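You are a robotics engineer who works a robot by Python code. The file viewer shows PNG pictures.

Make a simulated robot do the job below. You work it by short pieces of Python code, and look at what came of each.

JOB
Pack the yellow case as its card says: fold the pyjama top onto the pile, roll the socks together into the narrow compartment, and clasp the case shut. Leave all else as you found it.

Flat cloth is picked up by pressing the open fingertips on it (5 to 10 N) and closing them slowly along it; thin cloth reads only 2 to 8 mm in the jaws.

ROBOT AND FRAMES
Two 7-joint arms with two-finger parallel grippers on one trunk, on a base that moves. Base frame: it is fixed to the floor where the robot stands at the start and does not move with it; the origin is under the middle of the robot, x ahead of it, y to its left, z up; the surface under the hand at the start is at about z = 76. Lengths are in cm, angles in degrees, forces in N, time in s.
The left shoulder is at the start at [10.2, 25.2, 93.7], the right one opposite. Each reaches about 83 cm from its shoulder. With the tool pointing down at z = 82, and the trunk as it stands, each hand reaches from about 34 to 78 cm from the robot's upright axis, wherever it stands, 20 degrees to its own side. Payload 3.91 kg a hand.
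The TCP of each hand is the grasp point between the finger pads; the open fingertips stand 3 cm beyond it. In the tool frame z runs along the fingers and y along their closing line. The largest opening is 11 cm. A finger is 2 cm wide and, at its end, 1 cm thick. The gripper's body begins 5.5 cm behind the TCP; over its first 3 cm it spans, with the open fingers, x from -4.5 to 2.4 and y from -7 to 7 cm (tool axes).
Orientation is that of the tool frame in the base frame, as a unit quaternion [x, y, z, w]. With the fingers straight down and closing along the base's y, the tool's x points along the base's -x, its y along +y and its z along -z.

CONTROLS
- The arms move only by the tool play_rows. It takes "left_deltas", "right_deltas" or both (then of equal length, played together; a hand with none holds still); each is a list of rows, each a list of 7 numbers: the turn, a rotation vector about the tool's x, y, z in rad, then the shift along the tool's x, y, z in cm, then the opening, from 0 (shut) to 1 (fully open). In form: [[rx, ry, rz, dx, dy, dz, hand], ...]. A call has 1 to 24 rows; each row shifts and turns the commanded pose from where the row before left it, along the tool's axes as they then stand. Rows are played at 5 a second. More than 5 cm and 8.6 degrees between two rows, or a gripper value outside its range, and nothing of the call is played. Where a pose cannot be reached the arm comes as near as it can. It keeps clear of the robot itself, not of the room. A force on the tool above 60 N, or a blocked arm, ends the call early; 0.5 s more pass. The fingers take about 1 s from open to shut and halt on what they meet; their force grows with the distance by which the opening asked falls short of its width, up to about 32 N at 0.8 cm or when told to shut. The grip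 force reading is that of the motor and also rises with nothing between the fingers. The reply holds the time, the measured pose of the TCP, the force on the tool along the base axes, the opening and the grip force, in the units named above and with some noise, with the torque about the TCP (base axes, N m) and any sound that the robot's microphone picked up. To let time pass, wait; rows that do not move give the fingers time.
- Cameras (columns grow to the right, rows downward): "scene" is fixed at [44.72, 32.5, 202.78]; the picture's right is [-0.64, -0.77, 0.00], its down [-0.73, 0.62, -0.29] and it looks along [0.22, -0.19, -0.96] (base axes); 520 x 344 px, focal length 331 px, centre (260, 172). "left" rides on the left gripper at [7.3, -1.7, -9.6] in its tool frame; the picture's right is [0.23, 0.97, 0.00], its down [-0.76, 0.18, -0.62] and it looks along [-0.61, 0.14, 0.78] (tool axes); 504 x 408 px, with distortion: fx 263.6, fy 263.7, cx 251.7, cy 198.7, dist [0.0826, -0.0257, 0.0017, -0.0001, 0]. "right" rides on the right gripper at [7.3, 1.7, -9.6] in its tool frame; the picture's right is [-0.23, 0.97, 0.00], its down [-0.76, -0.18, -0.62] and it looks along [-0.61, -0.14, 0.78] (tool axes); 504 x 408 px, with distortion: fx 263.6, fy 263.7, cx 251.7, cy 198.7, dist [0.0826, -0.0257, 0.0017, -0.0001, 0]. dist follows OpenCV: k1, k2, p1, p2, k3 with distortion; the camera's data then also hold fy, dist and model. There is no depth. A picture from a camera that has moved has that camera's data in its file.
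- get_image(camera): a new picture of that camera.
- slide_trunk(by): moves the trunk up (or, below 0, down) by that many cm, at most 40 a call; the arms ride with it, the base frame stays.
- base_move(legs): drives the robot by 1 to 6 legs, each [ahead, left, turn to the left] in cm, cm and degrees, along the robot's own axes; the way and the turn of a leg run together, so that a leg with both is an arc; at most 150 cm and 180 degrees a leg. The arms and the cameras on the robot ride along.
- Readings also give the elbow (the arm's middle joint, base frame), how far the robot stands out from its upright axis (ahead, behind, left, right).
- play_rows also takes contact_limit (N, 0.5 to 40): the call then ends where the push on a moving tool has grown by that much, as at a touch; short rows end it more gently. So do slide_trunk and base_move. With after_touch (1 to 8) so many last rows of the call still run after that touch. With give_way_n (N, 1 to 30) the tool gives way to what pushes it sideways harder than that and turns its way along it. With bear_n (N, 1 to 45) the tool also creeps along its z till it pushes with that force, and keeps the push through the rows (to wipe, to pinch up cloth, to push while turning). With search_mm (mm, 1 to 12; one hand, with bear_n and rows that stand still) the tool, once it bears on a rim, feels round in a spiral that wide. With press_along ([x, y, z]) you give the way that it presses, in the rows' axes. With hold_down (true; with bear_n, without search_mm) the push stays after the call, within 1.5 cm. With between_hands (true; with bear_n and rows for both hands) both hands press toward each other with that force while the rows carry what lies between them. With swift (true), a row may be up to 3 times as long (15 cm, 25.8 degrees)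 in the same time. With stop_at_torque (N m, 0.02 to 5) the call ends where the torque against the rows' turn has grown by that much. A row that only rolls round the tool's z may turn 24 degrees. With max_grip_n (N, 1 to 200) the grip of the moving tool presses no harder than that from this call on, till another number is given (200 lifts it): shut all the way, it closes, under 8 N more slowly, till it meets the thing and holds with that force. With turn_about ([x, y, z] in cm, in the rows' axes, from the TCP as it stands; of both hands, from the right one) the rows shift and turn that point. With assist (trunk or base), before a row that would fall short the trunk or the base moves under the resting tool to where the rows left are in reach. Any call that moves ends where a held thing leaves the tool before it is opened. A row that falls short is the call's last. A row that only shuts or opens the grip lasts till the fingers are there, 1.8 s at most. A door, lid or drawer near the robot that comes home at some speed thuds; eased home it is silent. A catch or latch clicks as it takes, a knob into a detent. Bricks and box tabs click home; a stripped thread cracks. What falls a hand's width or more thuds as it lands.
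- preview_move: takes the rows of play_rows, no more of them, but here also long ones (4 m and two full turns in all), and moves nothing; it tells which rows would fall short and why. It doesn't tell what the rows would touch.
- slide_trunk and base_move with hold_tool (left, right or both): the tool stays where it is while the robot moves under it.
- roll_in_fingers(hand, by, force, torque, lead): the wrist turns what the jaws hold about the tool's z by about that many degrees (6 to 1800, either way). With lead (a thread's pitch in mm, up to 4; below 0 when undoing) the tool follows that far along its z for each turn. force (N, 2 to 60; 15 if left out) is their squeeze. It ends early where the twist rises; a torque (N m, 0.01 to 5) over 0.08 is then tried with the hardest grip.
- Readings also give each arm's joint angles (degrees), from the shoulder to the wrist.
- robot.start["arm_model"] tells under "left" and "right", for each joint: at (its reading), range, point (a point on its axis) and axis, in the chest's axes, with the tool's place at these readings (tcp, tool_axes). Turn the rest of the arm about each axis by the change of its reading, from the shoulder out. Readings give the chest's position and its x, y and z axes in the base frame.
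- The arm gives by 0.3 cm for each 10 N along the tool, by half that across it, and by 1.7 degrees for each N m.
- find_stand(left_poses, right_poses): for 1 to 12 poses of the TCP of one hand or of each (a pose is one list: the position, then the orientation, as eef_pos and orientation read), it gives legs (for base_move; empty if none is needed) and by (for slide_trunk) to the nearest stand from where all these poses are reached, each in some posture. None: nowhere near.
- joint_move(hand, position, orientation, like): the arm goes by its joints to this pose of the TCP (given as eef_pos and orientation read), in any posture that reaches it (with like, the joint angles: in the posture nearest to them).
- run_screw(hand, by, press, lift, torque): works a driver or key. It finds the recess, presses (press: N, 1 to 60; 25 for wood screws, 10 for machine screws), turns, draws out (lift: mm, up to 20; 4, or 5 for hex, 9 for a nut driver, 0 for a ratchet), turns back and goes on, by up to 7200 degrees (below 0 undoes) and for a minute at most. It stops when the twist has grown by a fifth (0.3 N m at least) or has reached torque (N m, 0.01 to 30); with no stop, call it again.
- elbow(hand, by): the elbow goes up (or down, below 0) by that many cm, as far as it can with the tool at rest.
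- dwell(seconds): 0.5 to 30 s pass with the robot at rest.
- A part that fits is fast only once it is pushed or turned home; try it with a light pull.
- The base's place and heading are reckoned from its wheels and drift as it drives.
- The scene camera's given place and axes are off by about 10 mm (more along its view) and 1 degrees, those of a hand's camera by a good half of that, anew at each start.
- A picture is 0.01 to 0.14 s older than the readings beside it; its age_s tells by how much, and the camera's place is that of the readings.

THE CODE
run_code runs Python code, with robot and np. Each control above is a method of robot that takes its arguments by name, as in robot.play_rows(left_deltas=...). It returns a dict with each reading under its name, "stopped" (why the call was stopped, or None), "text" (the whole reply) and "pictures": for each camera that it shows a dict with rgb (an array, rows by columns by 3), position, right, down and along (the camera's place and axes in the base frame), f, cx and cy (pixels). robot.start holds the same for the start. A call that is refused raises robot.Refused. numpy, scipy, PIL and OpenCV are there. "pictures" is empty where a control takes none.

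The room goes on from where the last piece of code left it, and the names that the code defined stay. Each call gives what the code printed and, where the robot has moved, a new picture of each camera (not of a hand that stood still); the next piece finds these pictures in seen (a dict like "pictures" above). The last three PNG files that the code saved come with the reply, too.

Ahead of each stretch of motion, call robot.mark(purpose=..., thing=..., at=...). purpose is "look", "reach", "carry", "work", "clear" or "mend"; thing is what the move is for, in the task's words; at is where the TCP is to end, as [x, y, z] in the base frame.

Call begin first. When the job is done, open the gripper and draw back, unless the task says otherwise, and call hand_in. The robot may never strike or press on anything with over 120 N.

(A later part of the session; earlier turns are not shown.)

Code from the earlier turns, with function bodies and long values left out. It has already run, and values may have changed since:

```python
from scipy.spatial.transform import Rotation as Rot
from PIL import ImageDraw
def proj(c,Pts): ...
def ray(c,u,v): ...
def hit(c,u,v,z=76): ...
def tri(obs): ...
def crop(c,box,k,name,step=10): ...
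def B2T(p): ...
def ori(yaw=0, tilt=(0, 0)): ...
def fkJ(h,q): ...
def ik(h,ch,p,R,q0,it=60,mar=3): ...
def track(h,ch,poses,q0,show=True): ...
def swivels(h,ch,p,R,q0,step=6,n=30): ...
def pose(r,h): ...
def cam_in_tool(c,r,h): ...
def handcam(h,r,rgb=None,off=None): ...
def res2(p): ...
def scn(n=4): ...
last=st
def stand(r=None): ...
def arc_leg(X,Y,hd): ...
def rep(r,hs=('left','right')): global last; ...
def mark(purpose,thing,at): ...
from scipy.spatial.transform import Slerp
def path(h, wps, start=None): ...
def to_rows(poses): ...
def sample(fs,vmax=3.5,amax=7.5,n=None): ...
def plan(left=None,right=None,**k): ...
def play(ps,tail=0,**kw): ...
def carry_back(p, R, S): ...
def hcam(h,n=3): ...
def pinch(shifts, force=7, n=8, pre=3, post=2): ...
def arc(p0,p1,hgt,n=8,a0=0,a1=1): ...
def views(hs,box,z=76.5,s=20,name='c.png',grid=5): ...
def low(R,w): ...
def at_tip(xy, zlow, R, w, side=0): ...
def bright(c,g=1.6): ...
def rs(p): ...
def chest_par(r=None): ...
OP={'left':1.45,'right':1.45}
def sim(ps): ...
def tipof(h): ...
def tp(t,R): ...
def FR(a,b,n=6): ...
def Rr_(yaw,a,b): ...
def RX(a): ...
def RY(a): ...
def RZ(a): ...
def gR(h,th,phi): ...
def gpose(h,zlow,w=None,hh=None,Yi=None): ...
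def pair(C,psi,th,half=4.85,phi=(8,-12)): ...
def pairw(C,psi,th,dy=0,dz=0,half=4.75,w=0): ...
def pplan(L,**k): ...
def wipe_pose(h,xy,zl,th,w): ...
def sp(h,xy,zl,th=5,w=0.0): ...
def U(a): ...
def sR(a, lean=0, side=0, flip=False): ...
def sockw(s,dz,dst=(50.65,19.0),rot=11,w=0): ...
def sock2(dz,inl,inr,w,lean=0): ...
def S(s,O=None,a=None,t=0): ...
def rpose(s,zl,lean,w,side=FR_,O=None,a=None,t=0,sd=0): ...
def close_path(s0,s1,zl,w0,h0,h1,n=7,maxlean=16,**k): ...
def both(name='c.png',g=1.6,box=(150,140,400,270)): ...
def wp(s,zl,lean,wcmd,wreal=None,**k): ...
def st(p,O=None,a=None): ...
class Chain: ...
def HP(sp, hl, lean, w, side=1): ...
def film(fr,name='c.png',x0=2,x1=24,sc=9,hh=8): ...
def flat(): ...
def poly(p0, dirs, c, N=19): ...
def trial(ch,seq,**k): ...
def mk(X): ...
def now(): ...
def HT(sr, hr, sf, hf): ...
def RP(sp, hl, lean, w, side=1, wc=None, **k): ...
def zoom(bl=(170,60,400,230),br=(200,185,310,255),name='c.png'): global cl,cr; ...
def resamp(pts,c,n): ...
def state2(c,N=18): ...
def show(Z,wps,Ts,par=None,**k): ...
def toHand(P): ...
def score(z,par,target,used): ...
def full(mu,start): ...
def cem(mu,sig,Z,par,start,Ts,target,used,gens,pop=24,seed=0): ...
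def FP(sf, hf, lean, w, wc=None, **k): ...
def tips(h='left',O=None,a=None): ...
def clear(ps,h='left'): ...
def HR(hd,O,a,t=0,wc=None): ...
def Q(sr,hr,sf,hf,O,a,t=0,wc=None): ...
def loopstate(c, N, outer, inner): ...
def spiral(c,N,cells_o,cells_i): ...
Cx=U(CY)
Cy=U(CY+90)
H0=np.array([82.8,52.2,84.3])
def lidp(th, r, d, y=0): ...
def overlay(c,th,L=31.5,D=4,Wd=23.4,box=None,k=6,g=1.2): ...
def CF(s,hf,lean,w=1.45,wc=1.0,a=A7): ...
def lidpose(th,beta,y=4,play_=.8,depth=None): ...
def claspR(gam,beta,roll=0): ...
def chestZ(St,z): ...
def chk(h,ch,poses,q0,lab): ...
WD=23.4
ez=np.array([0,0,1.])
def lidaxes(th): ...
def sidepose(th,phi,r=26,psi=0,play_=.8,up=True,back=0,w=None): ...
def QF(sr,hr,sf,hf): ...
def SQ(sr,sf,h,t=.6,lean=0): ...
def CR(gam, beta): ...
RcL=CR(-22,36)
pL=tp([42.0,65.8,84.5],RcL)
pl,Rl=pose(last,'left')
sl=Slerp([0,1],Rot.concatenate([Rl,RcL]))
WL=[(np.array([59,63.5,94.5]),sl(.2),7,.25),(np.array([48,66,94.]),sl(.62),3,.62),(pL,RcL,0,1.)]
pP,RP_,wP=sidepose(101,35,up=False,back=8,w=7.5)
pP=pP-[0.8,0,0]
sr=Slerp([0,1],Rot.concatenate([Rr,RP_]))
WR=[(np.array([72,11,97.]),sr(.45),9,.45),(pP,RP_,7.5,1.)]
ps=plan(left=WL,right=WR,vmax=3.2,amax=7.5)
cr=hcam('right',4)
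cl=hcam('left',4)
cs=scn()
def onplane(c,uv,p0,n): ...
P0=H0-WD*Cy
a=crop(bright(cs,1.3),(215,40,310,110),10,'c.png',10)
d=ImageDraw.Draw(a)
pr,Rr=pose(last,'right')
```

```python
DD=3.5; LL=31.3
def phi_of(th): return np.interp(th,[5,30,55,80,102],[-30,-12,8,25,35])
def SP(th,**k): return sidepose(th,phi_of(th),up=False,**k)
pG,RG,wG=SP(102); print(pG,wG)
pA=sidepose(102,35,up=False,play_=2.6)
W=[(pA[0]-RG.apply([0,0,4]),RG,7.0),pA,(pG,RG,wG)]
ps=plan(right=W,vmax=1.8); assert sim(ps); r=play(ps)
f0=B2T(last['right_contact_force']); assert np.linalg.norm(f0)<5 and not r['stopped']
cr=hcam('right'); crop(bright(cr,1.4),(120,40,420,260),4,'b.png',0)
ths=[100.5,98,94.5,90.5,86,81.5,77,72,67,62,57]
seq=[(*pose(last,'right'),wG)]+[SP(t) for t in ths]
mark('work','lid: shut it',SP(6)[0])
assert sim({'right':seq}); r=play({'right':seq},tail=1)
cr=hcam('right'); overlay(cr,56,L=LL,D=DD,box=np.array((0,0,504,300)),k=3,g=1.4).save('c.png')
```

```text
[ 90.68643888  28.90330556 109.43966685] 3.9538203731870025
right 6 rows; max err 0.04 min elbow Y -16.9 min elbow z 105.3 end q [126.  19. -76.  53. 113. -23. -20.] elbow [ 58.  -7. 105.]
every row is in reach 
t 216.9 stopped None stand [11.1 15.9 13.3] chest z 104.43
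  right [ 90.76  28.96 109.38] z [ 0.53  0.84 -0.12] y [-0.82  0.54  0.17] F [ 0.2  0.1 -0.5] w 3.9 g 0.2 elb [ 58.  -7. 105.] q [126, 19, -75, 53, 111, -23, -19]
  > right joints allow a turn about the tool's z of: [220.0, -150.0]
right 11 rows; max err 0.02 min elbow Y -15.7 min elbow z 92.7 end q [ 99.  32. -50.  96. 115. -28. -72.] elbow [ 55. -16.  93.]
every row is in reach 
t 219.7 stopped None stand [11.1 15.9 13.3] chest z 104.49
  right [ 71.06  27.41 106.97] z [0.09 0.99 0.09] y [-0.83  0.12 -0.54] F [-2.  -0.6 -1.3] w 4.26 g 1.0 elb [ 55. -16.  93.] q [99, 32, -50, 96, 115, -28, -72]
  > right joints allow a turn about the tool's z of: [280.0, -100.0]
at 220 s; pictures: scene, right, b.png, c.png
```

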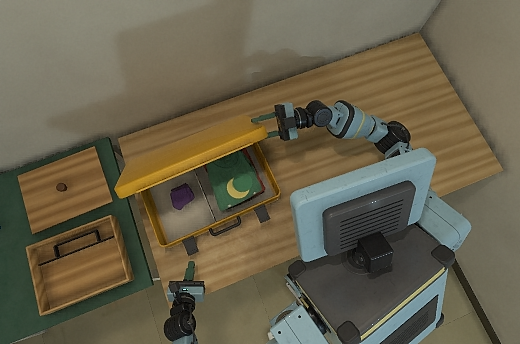

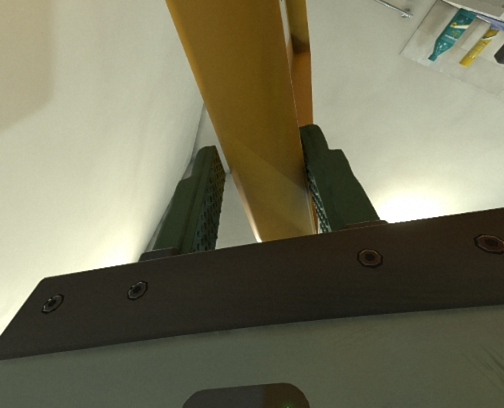

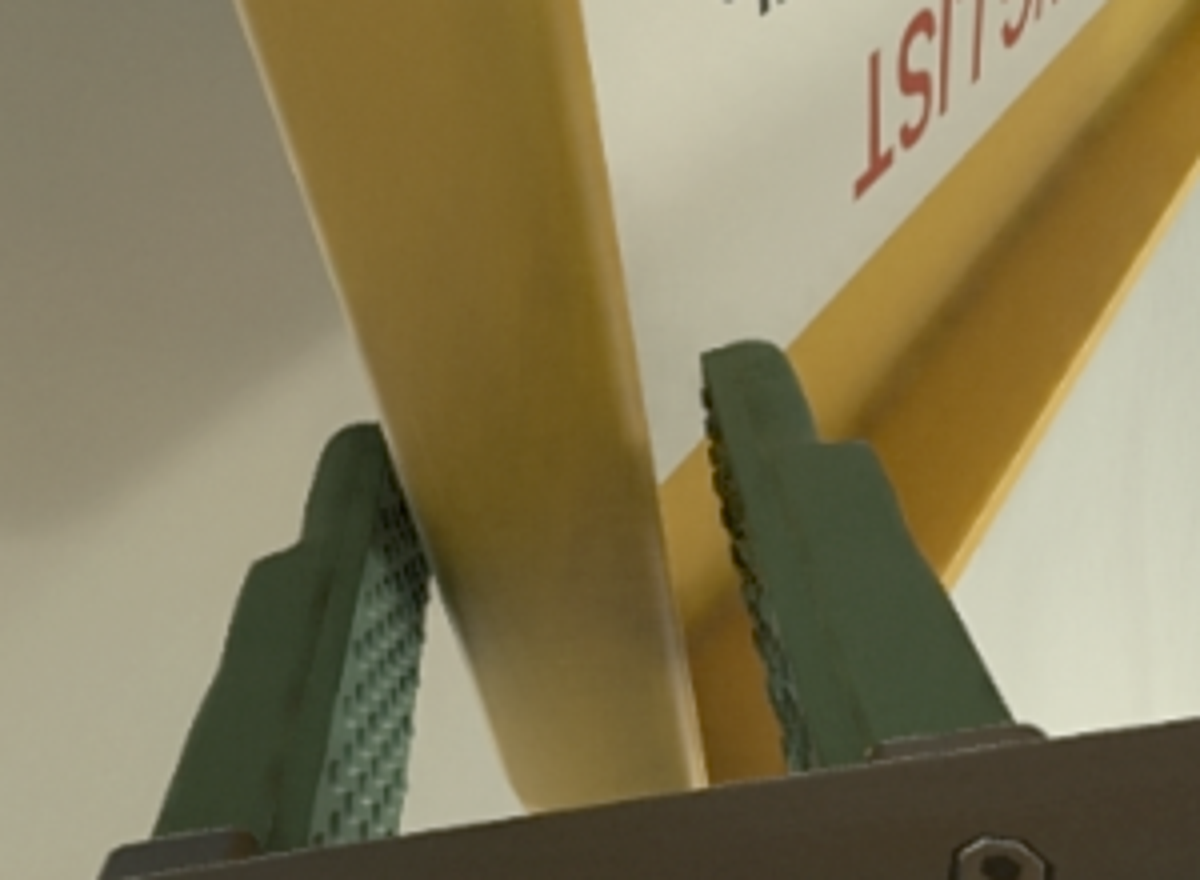

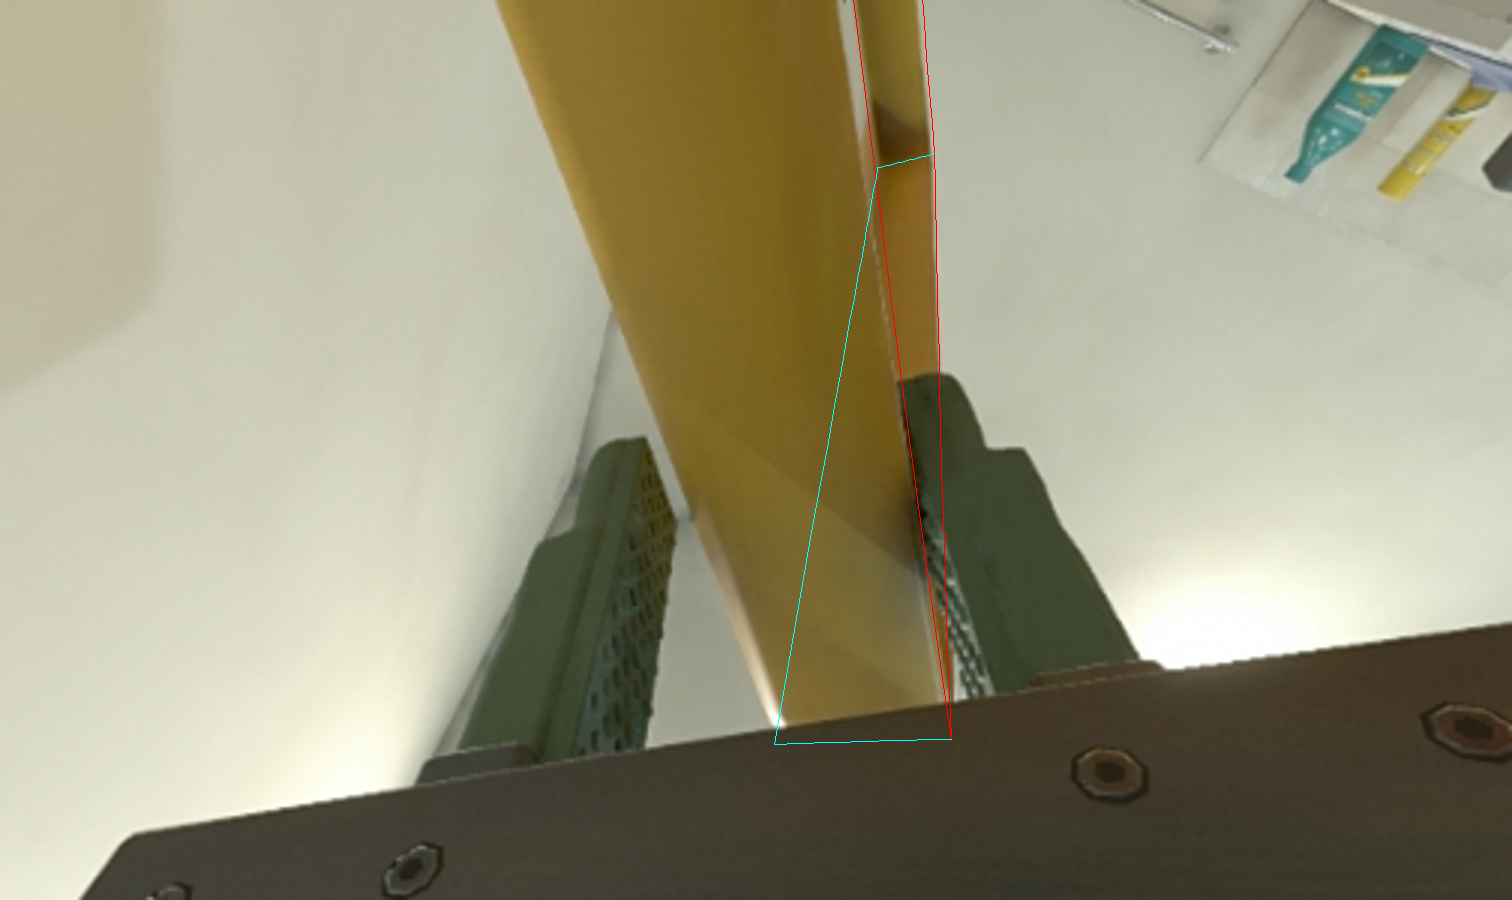

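```python
ths=[53,48,43,38,33,28,23,18.5,14.5,11.3,8.8,7.2]
seq=[(*pose(last,'right'),OP['right'])]+[SP(t) for t in ths]
assert sim({'right':seq}); r=play({'right':seq},tail=2)
cr=hcam('right',5); overlay(cr,6.3,L=LL,D=DD,box=np.array((130,40,430,260)),k=5,g=1.5).save('c.png')
cl=hcam('left'); crop(bright(cl,1.3),(0,0,504,200),3,'b.png',0)
```

```text
right 12 rows; max err 0.04 min elbow Y -17.6 min elbow z 90.9 end q [  97.   36.  -65.  113.   89.  -46. -100.] elbow [ 54. -17.  92.]
every row is in reach 
t 222.6 stopped None stand [11.1 15.9 13.3] chest z 104.52
  right [58.5  28.35 90.05] z [-0.1   0.87 -0.47] y [-0.09 -0.48 -0.87] F [ 0.4 -0.6 -2.1] w 6.24 g 1.2 elb [ 54. -18.  91.] q [96, 36, -64, 113, 89, -46, -100]
  > right joints allow a turn about the tool's z of: [270.0, -70.0]
at 223 s; pictures: scene, right, c.png, b.png
```

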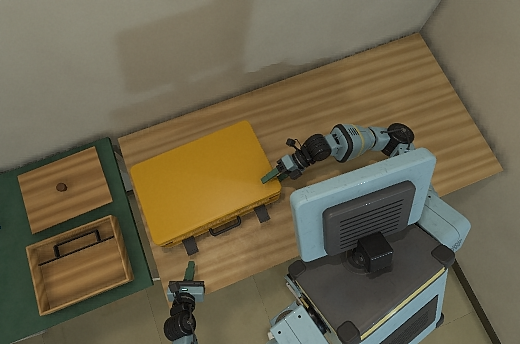

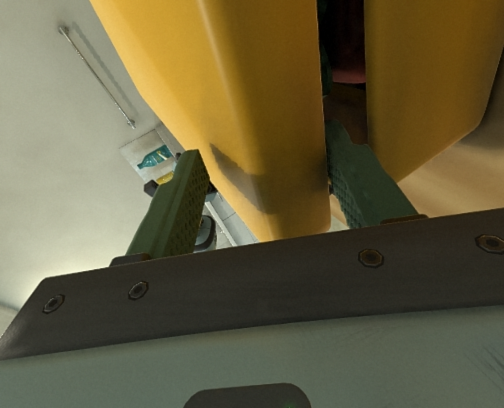

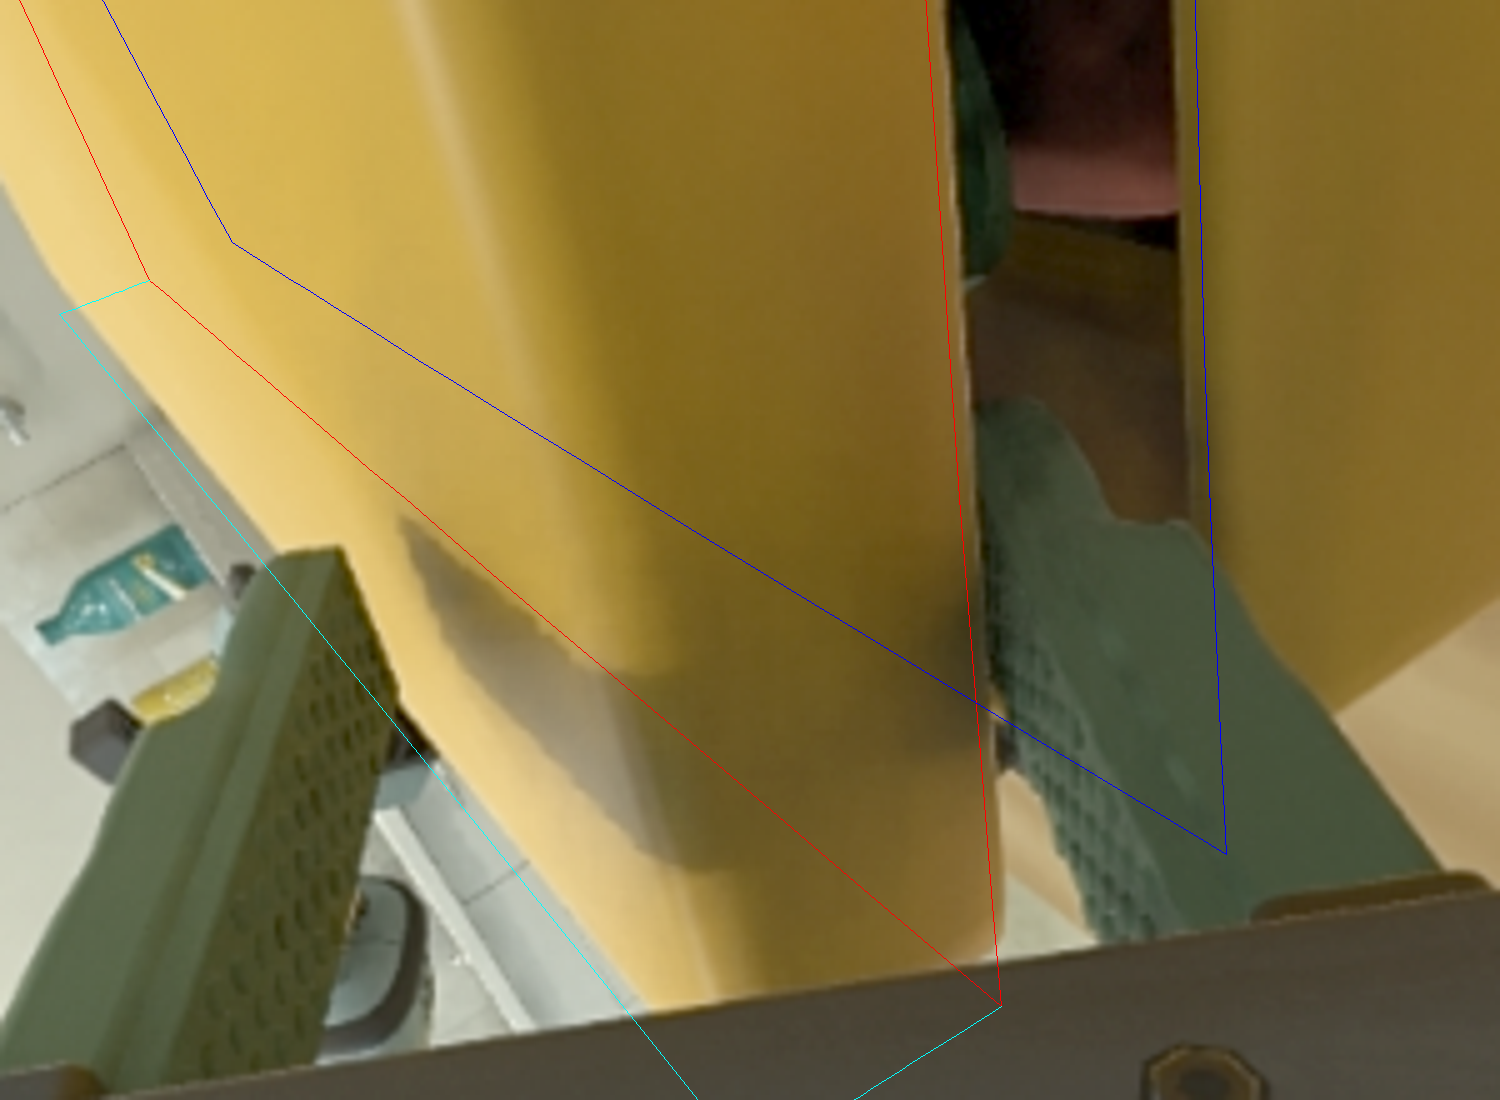

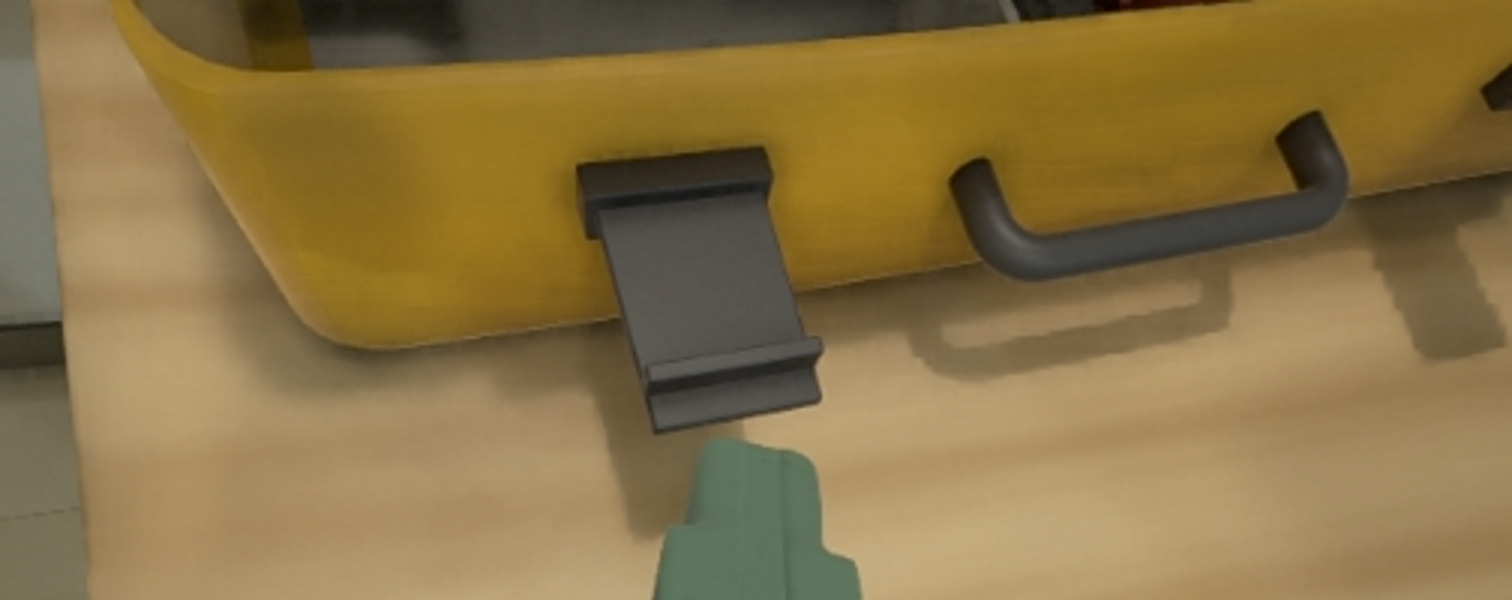

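```python
pr,Rr=pose(last,'right'); w=last['right_width']; A=pr+Rr.apply([0,w/2,3])
iA=(A-H0)@Cy+WD; hA=A[2]-84.35; print('inset %.2f height %.2f radial %.1f'%(iA,hA,-(A-H0)@Cx))
for uv in [(130+975/5,40+450/5),(130+988/5,40+680/5)]:
    q=onplane(cr,uv,A,Rr.apply([0,1,0])); print('lid edge on pad plane: inset %.2f h %.2f'%((q-H0)@Cy+WD,q[2]-84.35),Rr.inv().apply(q-A).round(2))
q=onplane(cr,(130+1205/5,40+450/5),H0-WD*Cy,Cy); print('rim z',q.round(2))
def WG(i,h): return (pr+(i-iA)*Cy+(h-hA)*ez,Rr,OP['right'])
W=[WG(1.7,.85),WG(1.05,1.0),WG(.5,1.0),WG(.25,.65),WG(0,.3),WG(-.25,.15),WG(-.6,.15),WG(-1.6,.3)]
seq=[(pr,Rr,OP['right'])]+W; assert sim({'right':seq})
r=play({'right':seq},tail=1)
cr=hcam('right',5); overlay(cr,0,L=LL,D=DD,box=np.array((130,40,430,260)),k=5,g=1.5).save('c.png')
cl=hcam('left',4); crop(bright(cl,1.3),(0,0,504,200),3,'b.png',0)
```

```text
inset 1.87 height 1.56 radial 25.9
lid edge on pad plane: inset 0.15 h 2.31 [ 1.45 -0.   -1.96]
lid edge on pad plane: inset 0.11 h 2.63 [-0.94 -0.   -2.  ]
rim z [58.23 27.62 84.31]
right 8 rows; max err 0.04 min elbow Y -20.7 min elbow z 90.9 end q [  93.   42.  -63.  116.   93.  -46. -105.] elbow [ 52. -21.  91.]
every row is in reach 
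t 224.7 stopped None stand [11.1 15.9 13.3] chest z 104.53
  right [58.57 25.49 89.44] z [-0.1   0.89 -0.45] y [-0.08 -0.45 -0.89] F [ 0.5 12.3  9.6] w 5.98 g 0.1 elb [ 52. -20.  91.] q [94, 41, -63, 115, 94, -44, -106]
  > right joints allow a turn about the tool's z of: [280.0, -60.0]
at 225 s; pictures: scene, right, c.png, b.png
```

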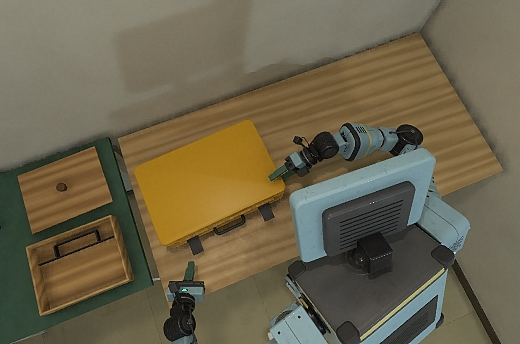

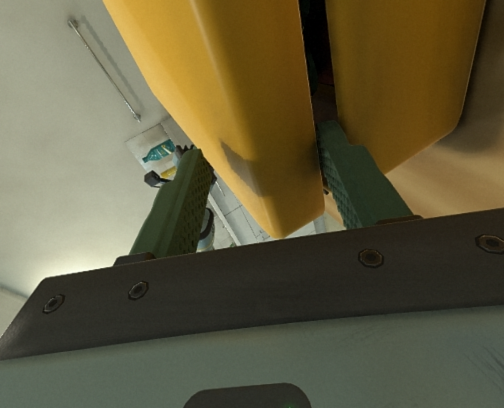

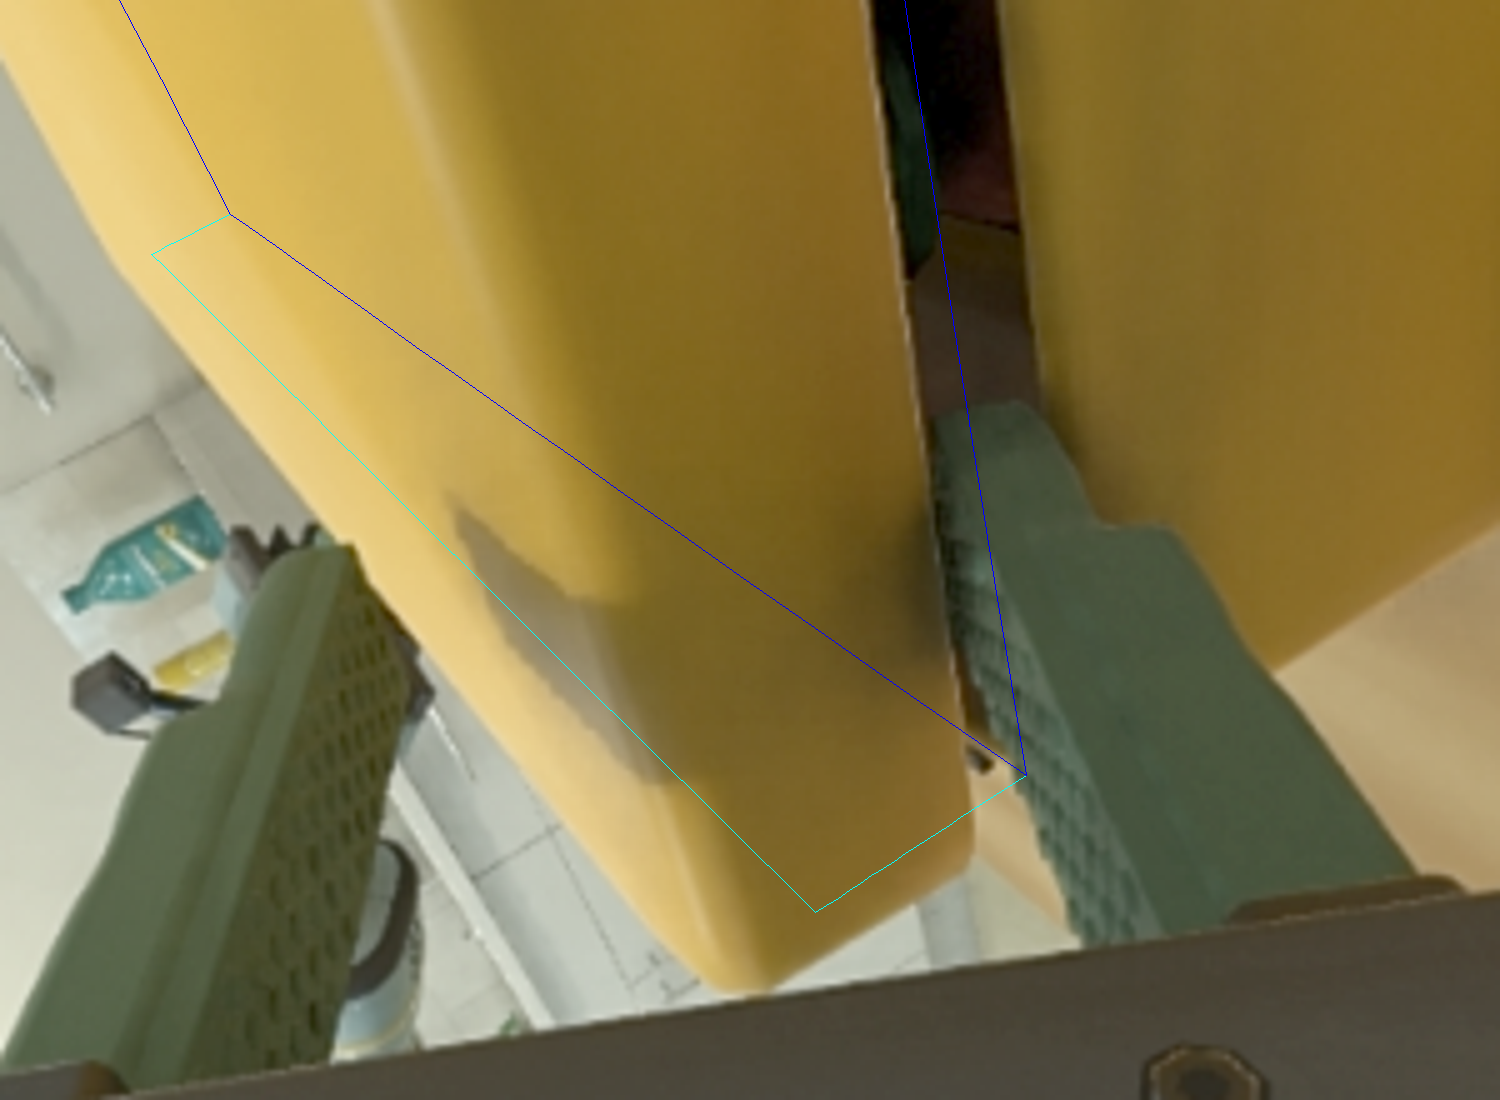

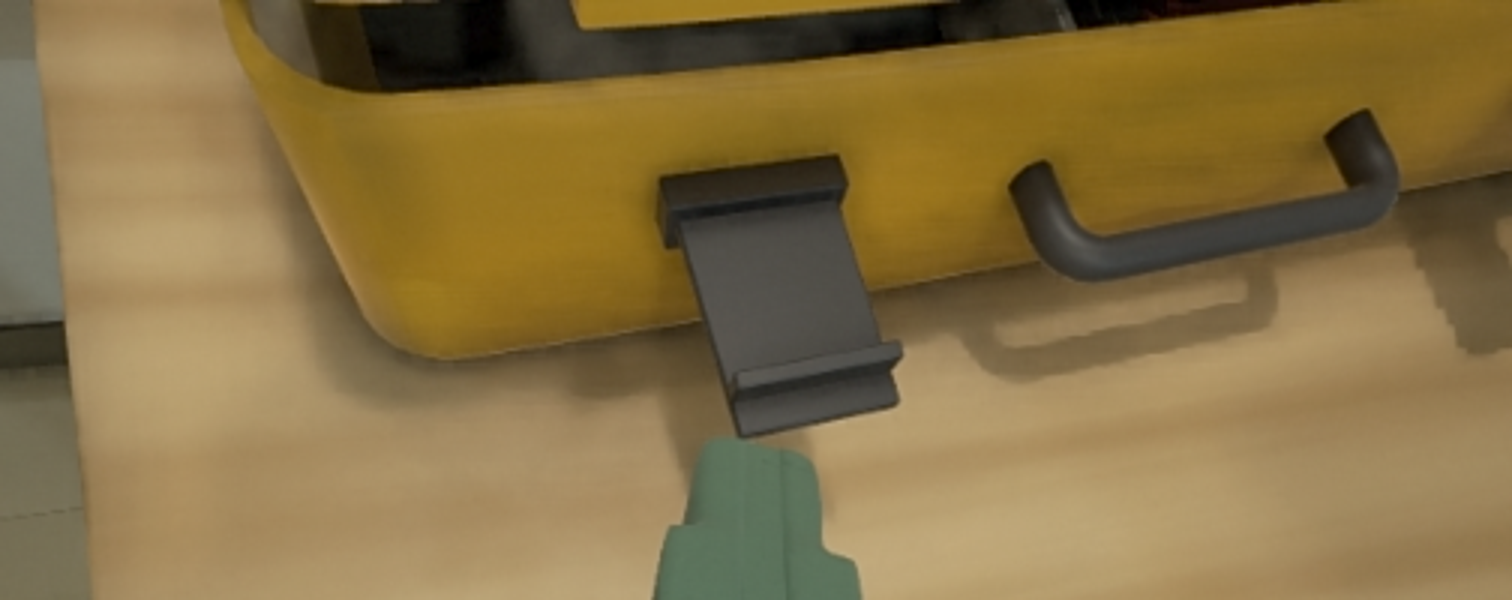

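```python
pc,Rc_=seq[-1][0],seq[-1][1]; w0=OP['right']; pm,Rm=pose(last,'right')
Am=pm+Rm.apply([0,last['right_width']/2,3]); print('A measured',Am.round(2),'commanded',(pc+Rc_.apply([0,w0/2,3])).round(2))
def WA(A_,pitch,w):
    z=np.cos(np.radians(pitch))*Cy-np.sin(np.radians(pitch))*ez; R=Rot.from_matrix(np.stack([Cx,np.cross(z,Cx),z],1)); return (A_-R.apply([0,w/2,3]),R,w)
print(Rc_.as_matrix().round(2),WA(Am,30,6)[1].as_matrix().round(2))
A1_=np.r_[Am[:2],85.75]
seq=[(pc,Rc_,w0),(np.r_[Am[:2],85.7]-Rc_.apply([0,w0/2,3]),Rc_,w0),WA(A1_,34,7.0),WA(A1_,39.5,7.8),WA(A1_,45,8.6)]
mark('mend','lid: free the finger from the rim',seq[-1][0])
assert sim({'right':seq}); r=play({'right':seq},tail=2)
pm,Rm=pose(last,'right'); Am=pm+Rm.apply([0,last['right_width']/2,3]); print(Am.round(2))
cr=hcam('right',6); crop(bright(cr,1.7),(280,60,440,220),7,'c.png',10)
```

```text
A measured [58.03 26.8  85.45] commanded [58.09 26.04 84.71]
[[ 0.99 -0.09 -0.1 ]
 [ 0.05 -0.48  0.87]
 [-0.13 -0.87 -0.47]] [[ 1.    0.02 -0.04]
 [ 0.05 -0.5   0.87]
 [-0.   -0.87 -0.5 ]]
right 4 rows; max err 0.02 min elbow Y -20.8 min elbow z 91.3 end q [108.  33. -70. 114.  84. -61. -92.] elbow [ 56. -15.  96.]
every row is in reach 
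Traceback (most recent call last):
  File "code135", line 10, in <module>
    assert sim({'right':seq}); r=play({'right':seq},tail=2)
                                 ~~~~^^^^^^^^^^^^^^^^^^^^^^
  File "code14", line 42, in play
    r=robot.play_rows(**{h+'_deltas':rows[h][i:i+m] for h in rows},**kw)
Refused: row 2 steps farther than a row can; nothing moved
at 225 s; pictures: scene
```

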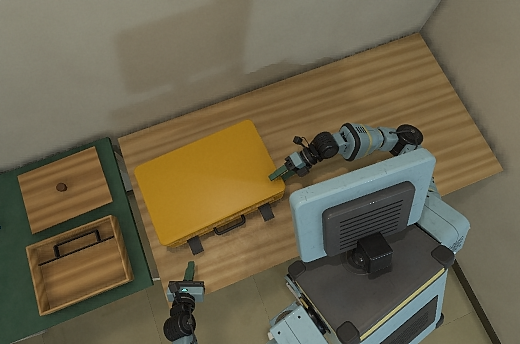

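```python
R45=WA(A1_,45,8.6)[1]; sl=Slerp([0,1],Rot.concatenate([Rc_,R45]))
seq=[(pc,Rc_,w0),(np.r_[Am[:2],85.7]-Rc_.apply([0,w0/2,3]),Rc_,w0)]
for f_ in (.25,.5,.75,1):
    w=w0+(8.6-w0)*f_; seq.append((A1_-sl(f_).apply([0,w/2,3]),sl(f_),w))
assert sim({'right':seq}); r=play({'right':seq},tail=2)
pm,Rm=pose(last,'right'); Am=pm+Rm.apply([0,last['right_width']/2,3]); print(Am.round(2))
cr=hcam('right',6); crop(bright(cr,1.7),(280,40,460,220),6,'c.png',10)
```

```text
right 5 rows; max err 0.02 min elbow Y -20.8 min elbow z 91.3 end q [108.  33. -70. 114.  84. -61. -92.] elbow [ 56. -15.  96.]
every row is in reach 
t 226.4 stopped None stand [11.1 15.9 13.3] chest z 104.52
  right [58.01 27.6  90.86] z [-0.03  0.71 -0.71] y [ 0.03 -0.71 -0.71] F [ 0.3 -3.  -2.8] w 8.64 g 1.5 elb [ 56. -15.  96.] q [108, 33, -69, 114, 83, -61, -92]
  > right joints allow a turn about the tool's z of: [280.0, -80.0]
[58.05 26.66 85.68]
at 226 s; pictures: scene, right, c.png
```

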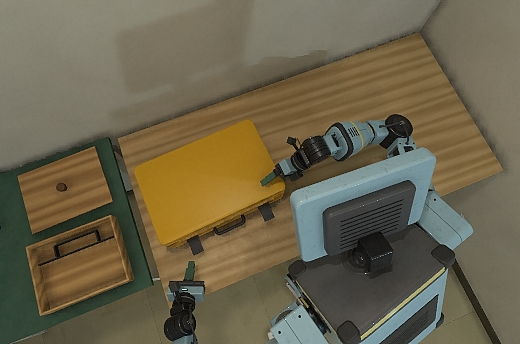

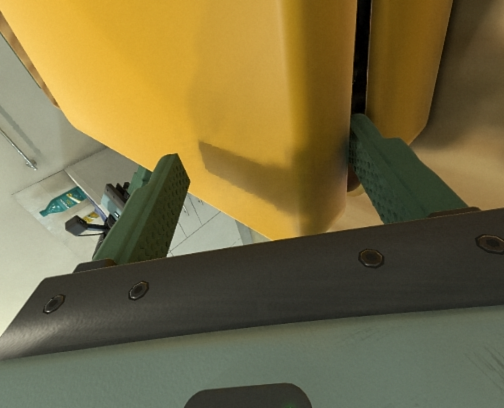

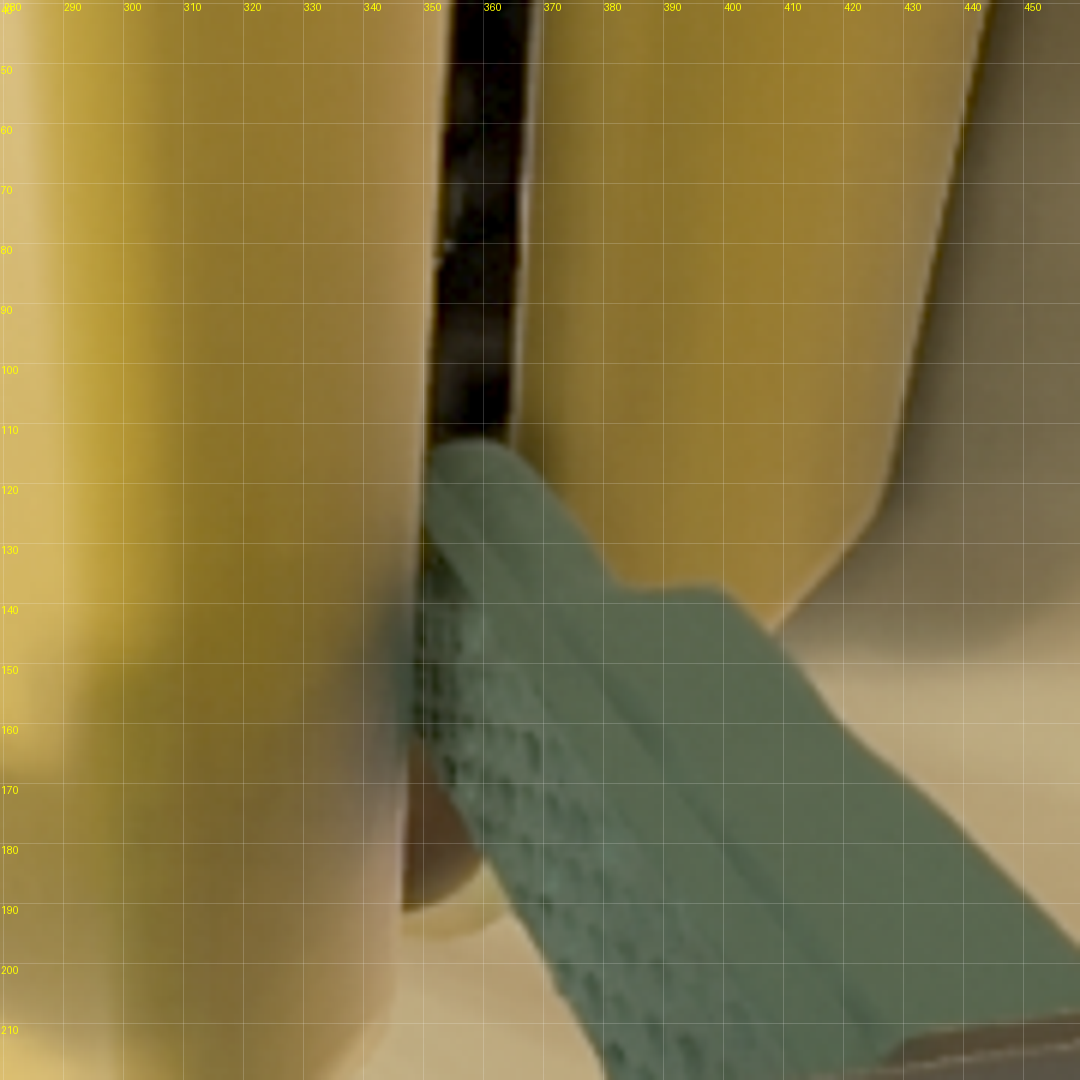

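```python
for uv in [(349.3,125),(347.5,162)]:
    q=onplane(cr,uv,Am,Rm.apply([0,1,0])); print('lid edge',q.round(2),Rm.inv().apply(q-Am).round(2))
for uv in [(364,100),(367,100),(371,100),(375,100),(368,42),(371,42)]: print(uv,hit(cr,*uv,84.33).round(2))
print('foot',[hit(cr,*uv,76.2).round(2) for uv in[(444,42),(427,118)]])
print(proj(cr,Am+Cx*1.0),proj(cr,Am+Cx*1.0+Rm.apply([0,1,0])))
```

```text
lid edge [59.15 25.85 86.55] [ 1.07 -0.   -1.23]
lid edge [57.03 25.93 86.38] [-1.05  0.   -0.98]
(364, 100) [59.3  26.35 84.33]
(367, 100) [59.31 26.21 84.33]
(371, 100) [59.33 26.01 84.33]
(375, 100) [59.35 25.82 84.33]
(368, 42) [61.79 26.42 84.33]
(371, 42) [61.78 26.29 84.33]
foot [array([59.44, 25.78, 76.2 ]), array([54.67, 25.63, 76.2 ])]
[341.98211838 115.97134078] [363.71472915 111.08477262]
at 226 s; pictures: none, as the robot has not moved
```

```python
def WG(i,h): return (pm+(i-.85)*Cy+(h-1.35)*ez,Rm,OP['right'])
seq=[(pm,Rm,OP['right'])]+[WG(*v) for v in[(.68,1.08),(.48,.8),(.3,.58),(.13,.4),(-.03,.24),(-.2,.1),(-.45,.05),(-1.0,.15)]]
mark('work','lid: ease it home',seq[-1][0])
assert sim({'right':seq}); r=play({'right':seq},tail=2)
cr=hcam('right',4); cl=hcam('left',5); cs=scn()
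crop(bright(cl,1.4),(0,0,504,200),3,'b.png',0); crop(bright(cs,1.3),(120,105,320,275),7,'c.png',0)
```

```text
right 8 rows; max err 0.01 min elbow Y -17.4 min elbow z 95.5 end q [106.  36. -69. 116.  84. -60. -94.] elbow [ 55. -17.  96.]
every row is in reach 
t 228.6 stopped None stand [11.1 15.8 13.3] chest z 104.47
  right [58.01 25.9  89.8 ] z [-0.03  0.71 -0.7 ] y [ 0.03 -0.7  -0.71] F [-0.4  0.4 -1. ] w 8.58 g 0.1 elb [ 55. -17.  96.] q [107, 37, -70, 116, 84, -59, -93]
  > right joints allow a turn about the tool's z of: [270.0, -80.0]
  > heard: thud
at 229 s; pictures: scene, right, b.png, c.png
```

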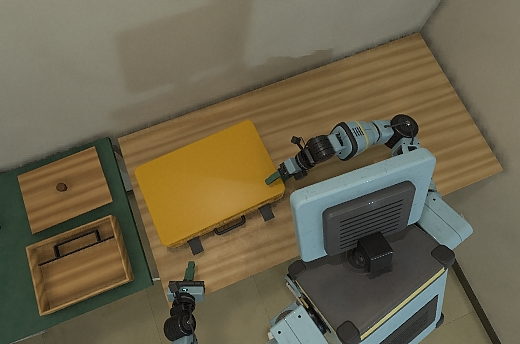

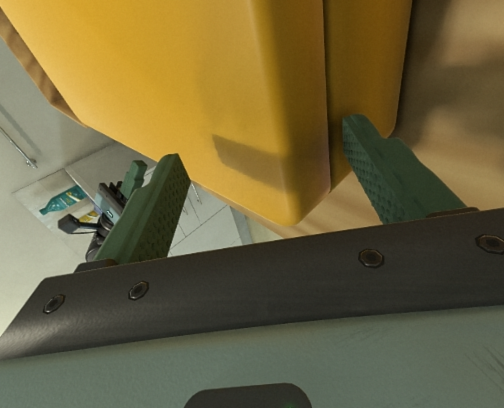

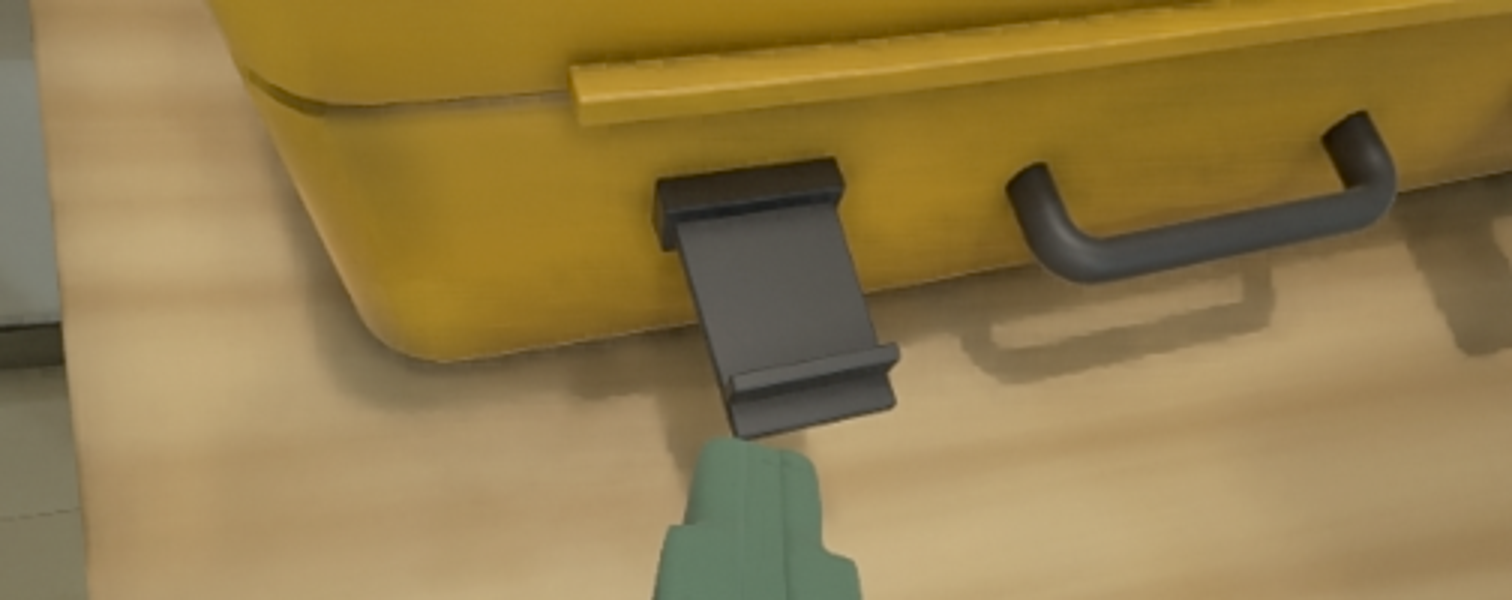

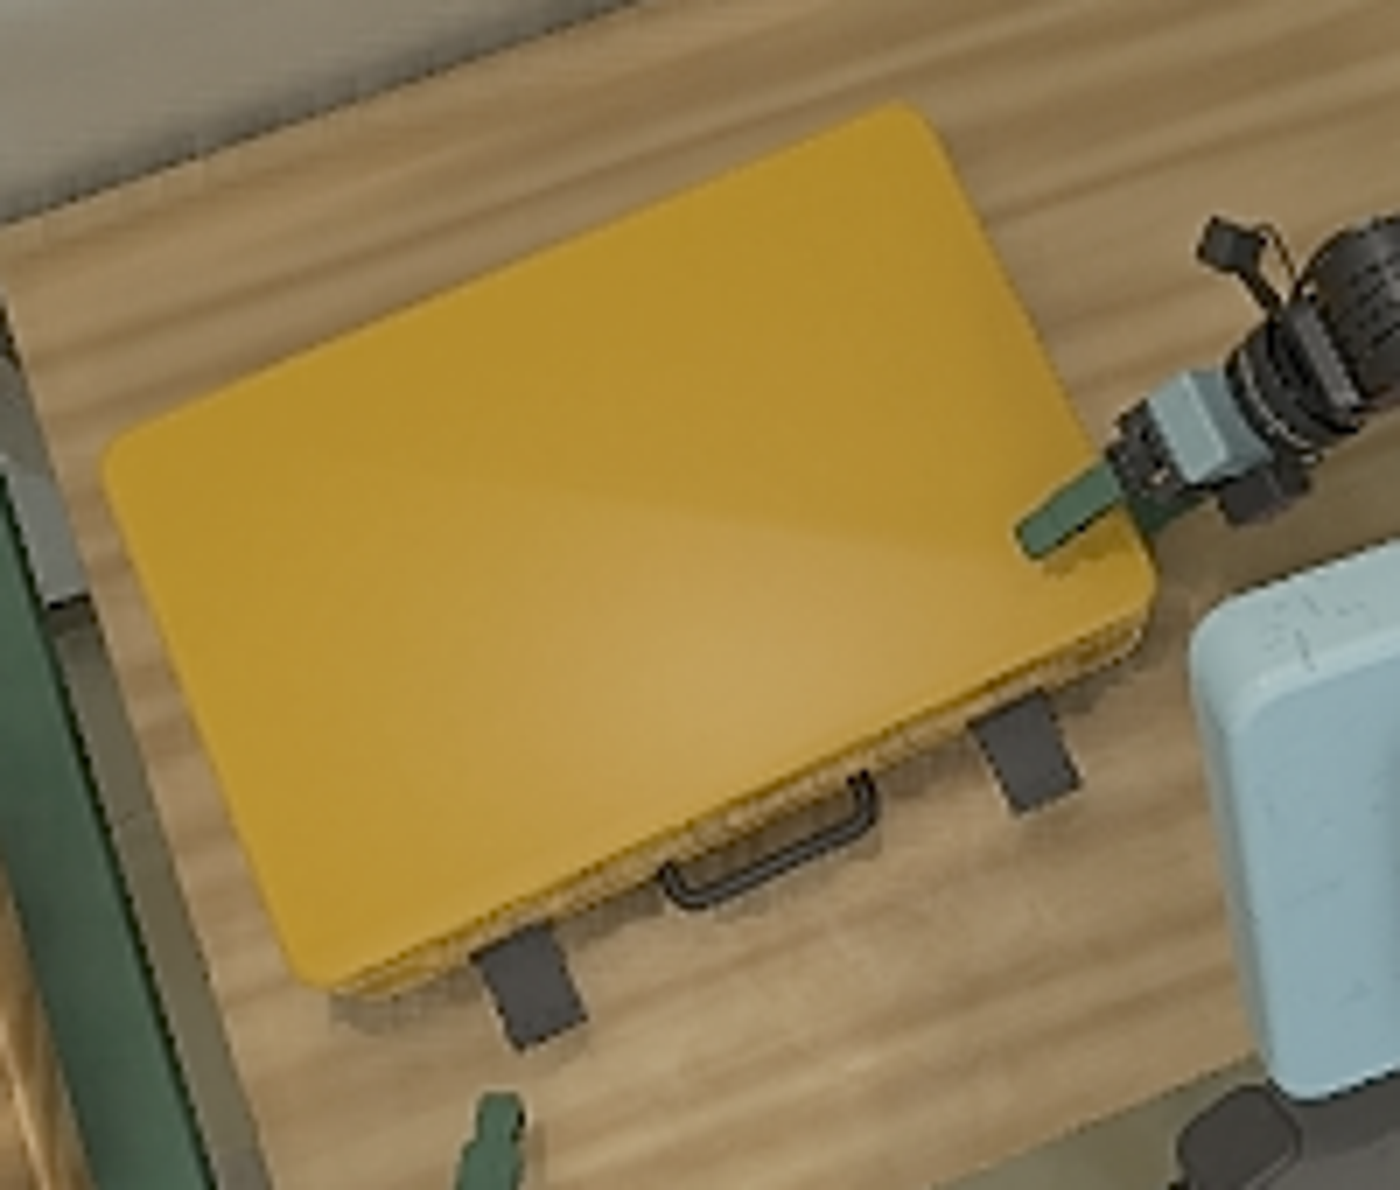

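```python
for n_,uv,z in [('tip a',(738,440),81.05),('tip b',(895,405),81.05),('root a',(678,222),81.05),('root b',(836,205),81.05),('foot',(450,362),76.2),('foot',(900,288),76.2),('foot',(1500,173),76.2)]:
    print(n_,hit(cl,uv[0]/3,uv[1]/3,z).round(2))
for n_,uv in [('L a',(523,1052)),('L b',(588,1020)),('R a',(1018,815)),('R b',(1083,785)),('R root a',(968,722)),('R root b',(1045,690))]:
    print(n_,hit(cs,120+uv[0]/7-.5,105+uv[1]/7-.5,81.1).round(2))
fa,fb=hit(cl,150,362/3,76.2),hit(cl,500,173/3,76.2); yaw=np.degrees(np.arctan2(fb[0]-fa[0],fa[1]-fb[1])); print('yaw',yaw)
Cx2=U(yaw); Cy2=U(yaw+90); Pw=fa-0.15*Cx2
for n_,uv in [('ledge top back',(572,68)),('seam',(450,100)),('block top back',(656,181))]: print(n_,onplane(cl,(uv[0]/3,uv[1]/3),Pw,Cx2).round(2))
q=onplane(cl,(572/3,68/3),Pw,Cx2); print('ledge front',(hit(cl,578/3,100/3,q[2])-Pw)@Cx2)
q=onplane(cl,(656/3,181/3),Pw,Cx2); print('block front',(hit(cl,664/3,210/3,q[2])-Pw)@Cx2,'tip',(hit(cl,246,440/3,81.05)-Pw)@Cx2,'lip',(hit(cl,733/3,402/3,81.05)-Pw)@Cx2)
```

```text
tip a [44.48 64.83 81.05]
tip b [44.73 60.88 81.05]
root a [50.13 64.89 81.05]
root b [50.21 60.84 81.05]
foot [50.15 70.9  76.2 ]
foot [50.88 56.99 76.2 ]
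foot [52.35 31.68 76.2 ]
L a [44.21 64.32 81.1 ]
L b [44.47 60.72 81.1 ]
R a [45.96 36.3  81.1 ]
R b [46.15 32.52 81.1 ]
R root a [51.52 36.91 81.1 ]
R root b [51.59 32.45 81.1 ]
yaw 3.2042814797778805
ledge top back [50.21 67.18 85.07]
seam [50.09 69.37 84.61]
block top back [50.31 65.44 82.16]
ledge front -0.6680610753692917
block front -0.7356329350671013 tip -5.858218574596543 lip -4.936076152613704
at 229 s; pictures: none, as the robot has not moved
```

```python
def wallpt(u,Y,z):
    b=Pw+Cy2*((Y-Pw[1])/Cy2[1]); return np.r_[(b+u*Cx2)[:2],z]
def EP(R,u,Y,z):
    cs_=[np.array([1.,sy*.6,3.]) for sy in(-1,1)]; o=max(cs_,key=lambda c:R.apply(c)@Cx2); o=o*[1,.6,1]
    return (wallpt(u,Y,z)-R.apply(o),R,0)
def claspW(R,Y,angs,rho=4.37): return [EP(R,-.4-rho*np.cos(np.radians(a)),Y,81.5+rho*np.sin(np.radians(a))) for a in angs]
YL=63.05
W=[EP(RcL,-7.8,YL+.8,81.0),EP(RcL,-6.6,YL+.2,79.5),EP(RcL,-4.5,YL,79.2)]
mark('reach','left clasp',W[-1][0])
ps=plan(left=W,vmax=1.8); assert sim(ps); r=play(ps); assert not r['stopped']
W=claspW(RcL,YL,[-15,0,15,30,45,58,68])+[EP(RcL,-1.5,YL,85.75),EP(RcL,-1.0,YL,85.8)]
mark('work','left clasp: snap it up',W[-1][0])
seq=[(*pose(last,'left'),0)]+W; assert sim({'left':seq}); r=play({'left':seq},contact_limit=6)
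def Epos(h):
    p,R=pose(last,h); cs_=[np.array([1.,sy*.6,3.]) for sy in(-1,1)]; o=max(cs_,key=lambda c:R.apply(c)@Cx2); e=p+R.apply(o); print('E u %.2f Y %.2f z %.2f'%((e-Pw)@Cx2,e[1],e[2]))
Epos('left'); cl=hcam('left',4); crop(bright(cl,1.6),(100,20,400,240),4,'c.png',0)
```

```text
left 6 rows; max err 0.04 min elbow Y 70.7 min elbow z 103.3 end q [ 114.  103. -106.  128.  -81.   16.  -28.] elbow [  1.  73. 103.]
every row is in reach 
t 230.2 stopped None stand [11.1 15.9 13.3] chest z 104.52
  left [42.96 63.57 80.12] z [ 0.75 -0.31 -0.59] y [-0.38 -0.93  0.  ] F [-0.   0.4 -0.1] w 0.0 g 24.8 elb [  1.  73. 103.] q [115, 103, -107, 128, -80, 16, -29]
  > left joints allow a turn about the tool's z of: [140.0, -350.0]
left 9 rows; max err 0.04 min elbow Y 72.8 min elbow z 103.3 end q [119. 101. -96. 128. -82.  27. -17.] elbow [  2.  74. 103.]
every row is in reach 
t 234.3 stopped stopped in row 9 (left hand): the force on the tool changed by as much as was asked; the commanded pose now lies on the row's line, as far along as the tool got stand [11.1 15.9 13.3] chest z 104.53
  left [45.99 63.78 86.73] z [ 0.75 -0.3  -0.59] y [-0.37 -0.93 -0.  ] F [-1.6 -0.1  0.4] w 0.0 g 25.3 elb [  2.  74. 104.] q [116, 102, -94, 128, -82, 27, -17]
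  > left joints allow a turn about the tool's z of: [150.0, -190.0]
  > heard: click
  > stopped in row 9 (left hand): the force on the tool changed by as much as was asked; the commanded pose now lies on the row's line, as far along as the tool got
E u -1.42 Y 63.23 z 85.77
at 234 s; pictures: scene, left, c.png
```

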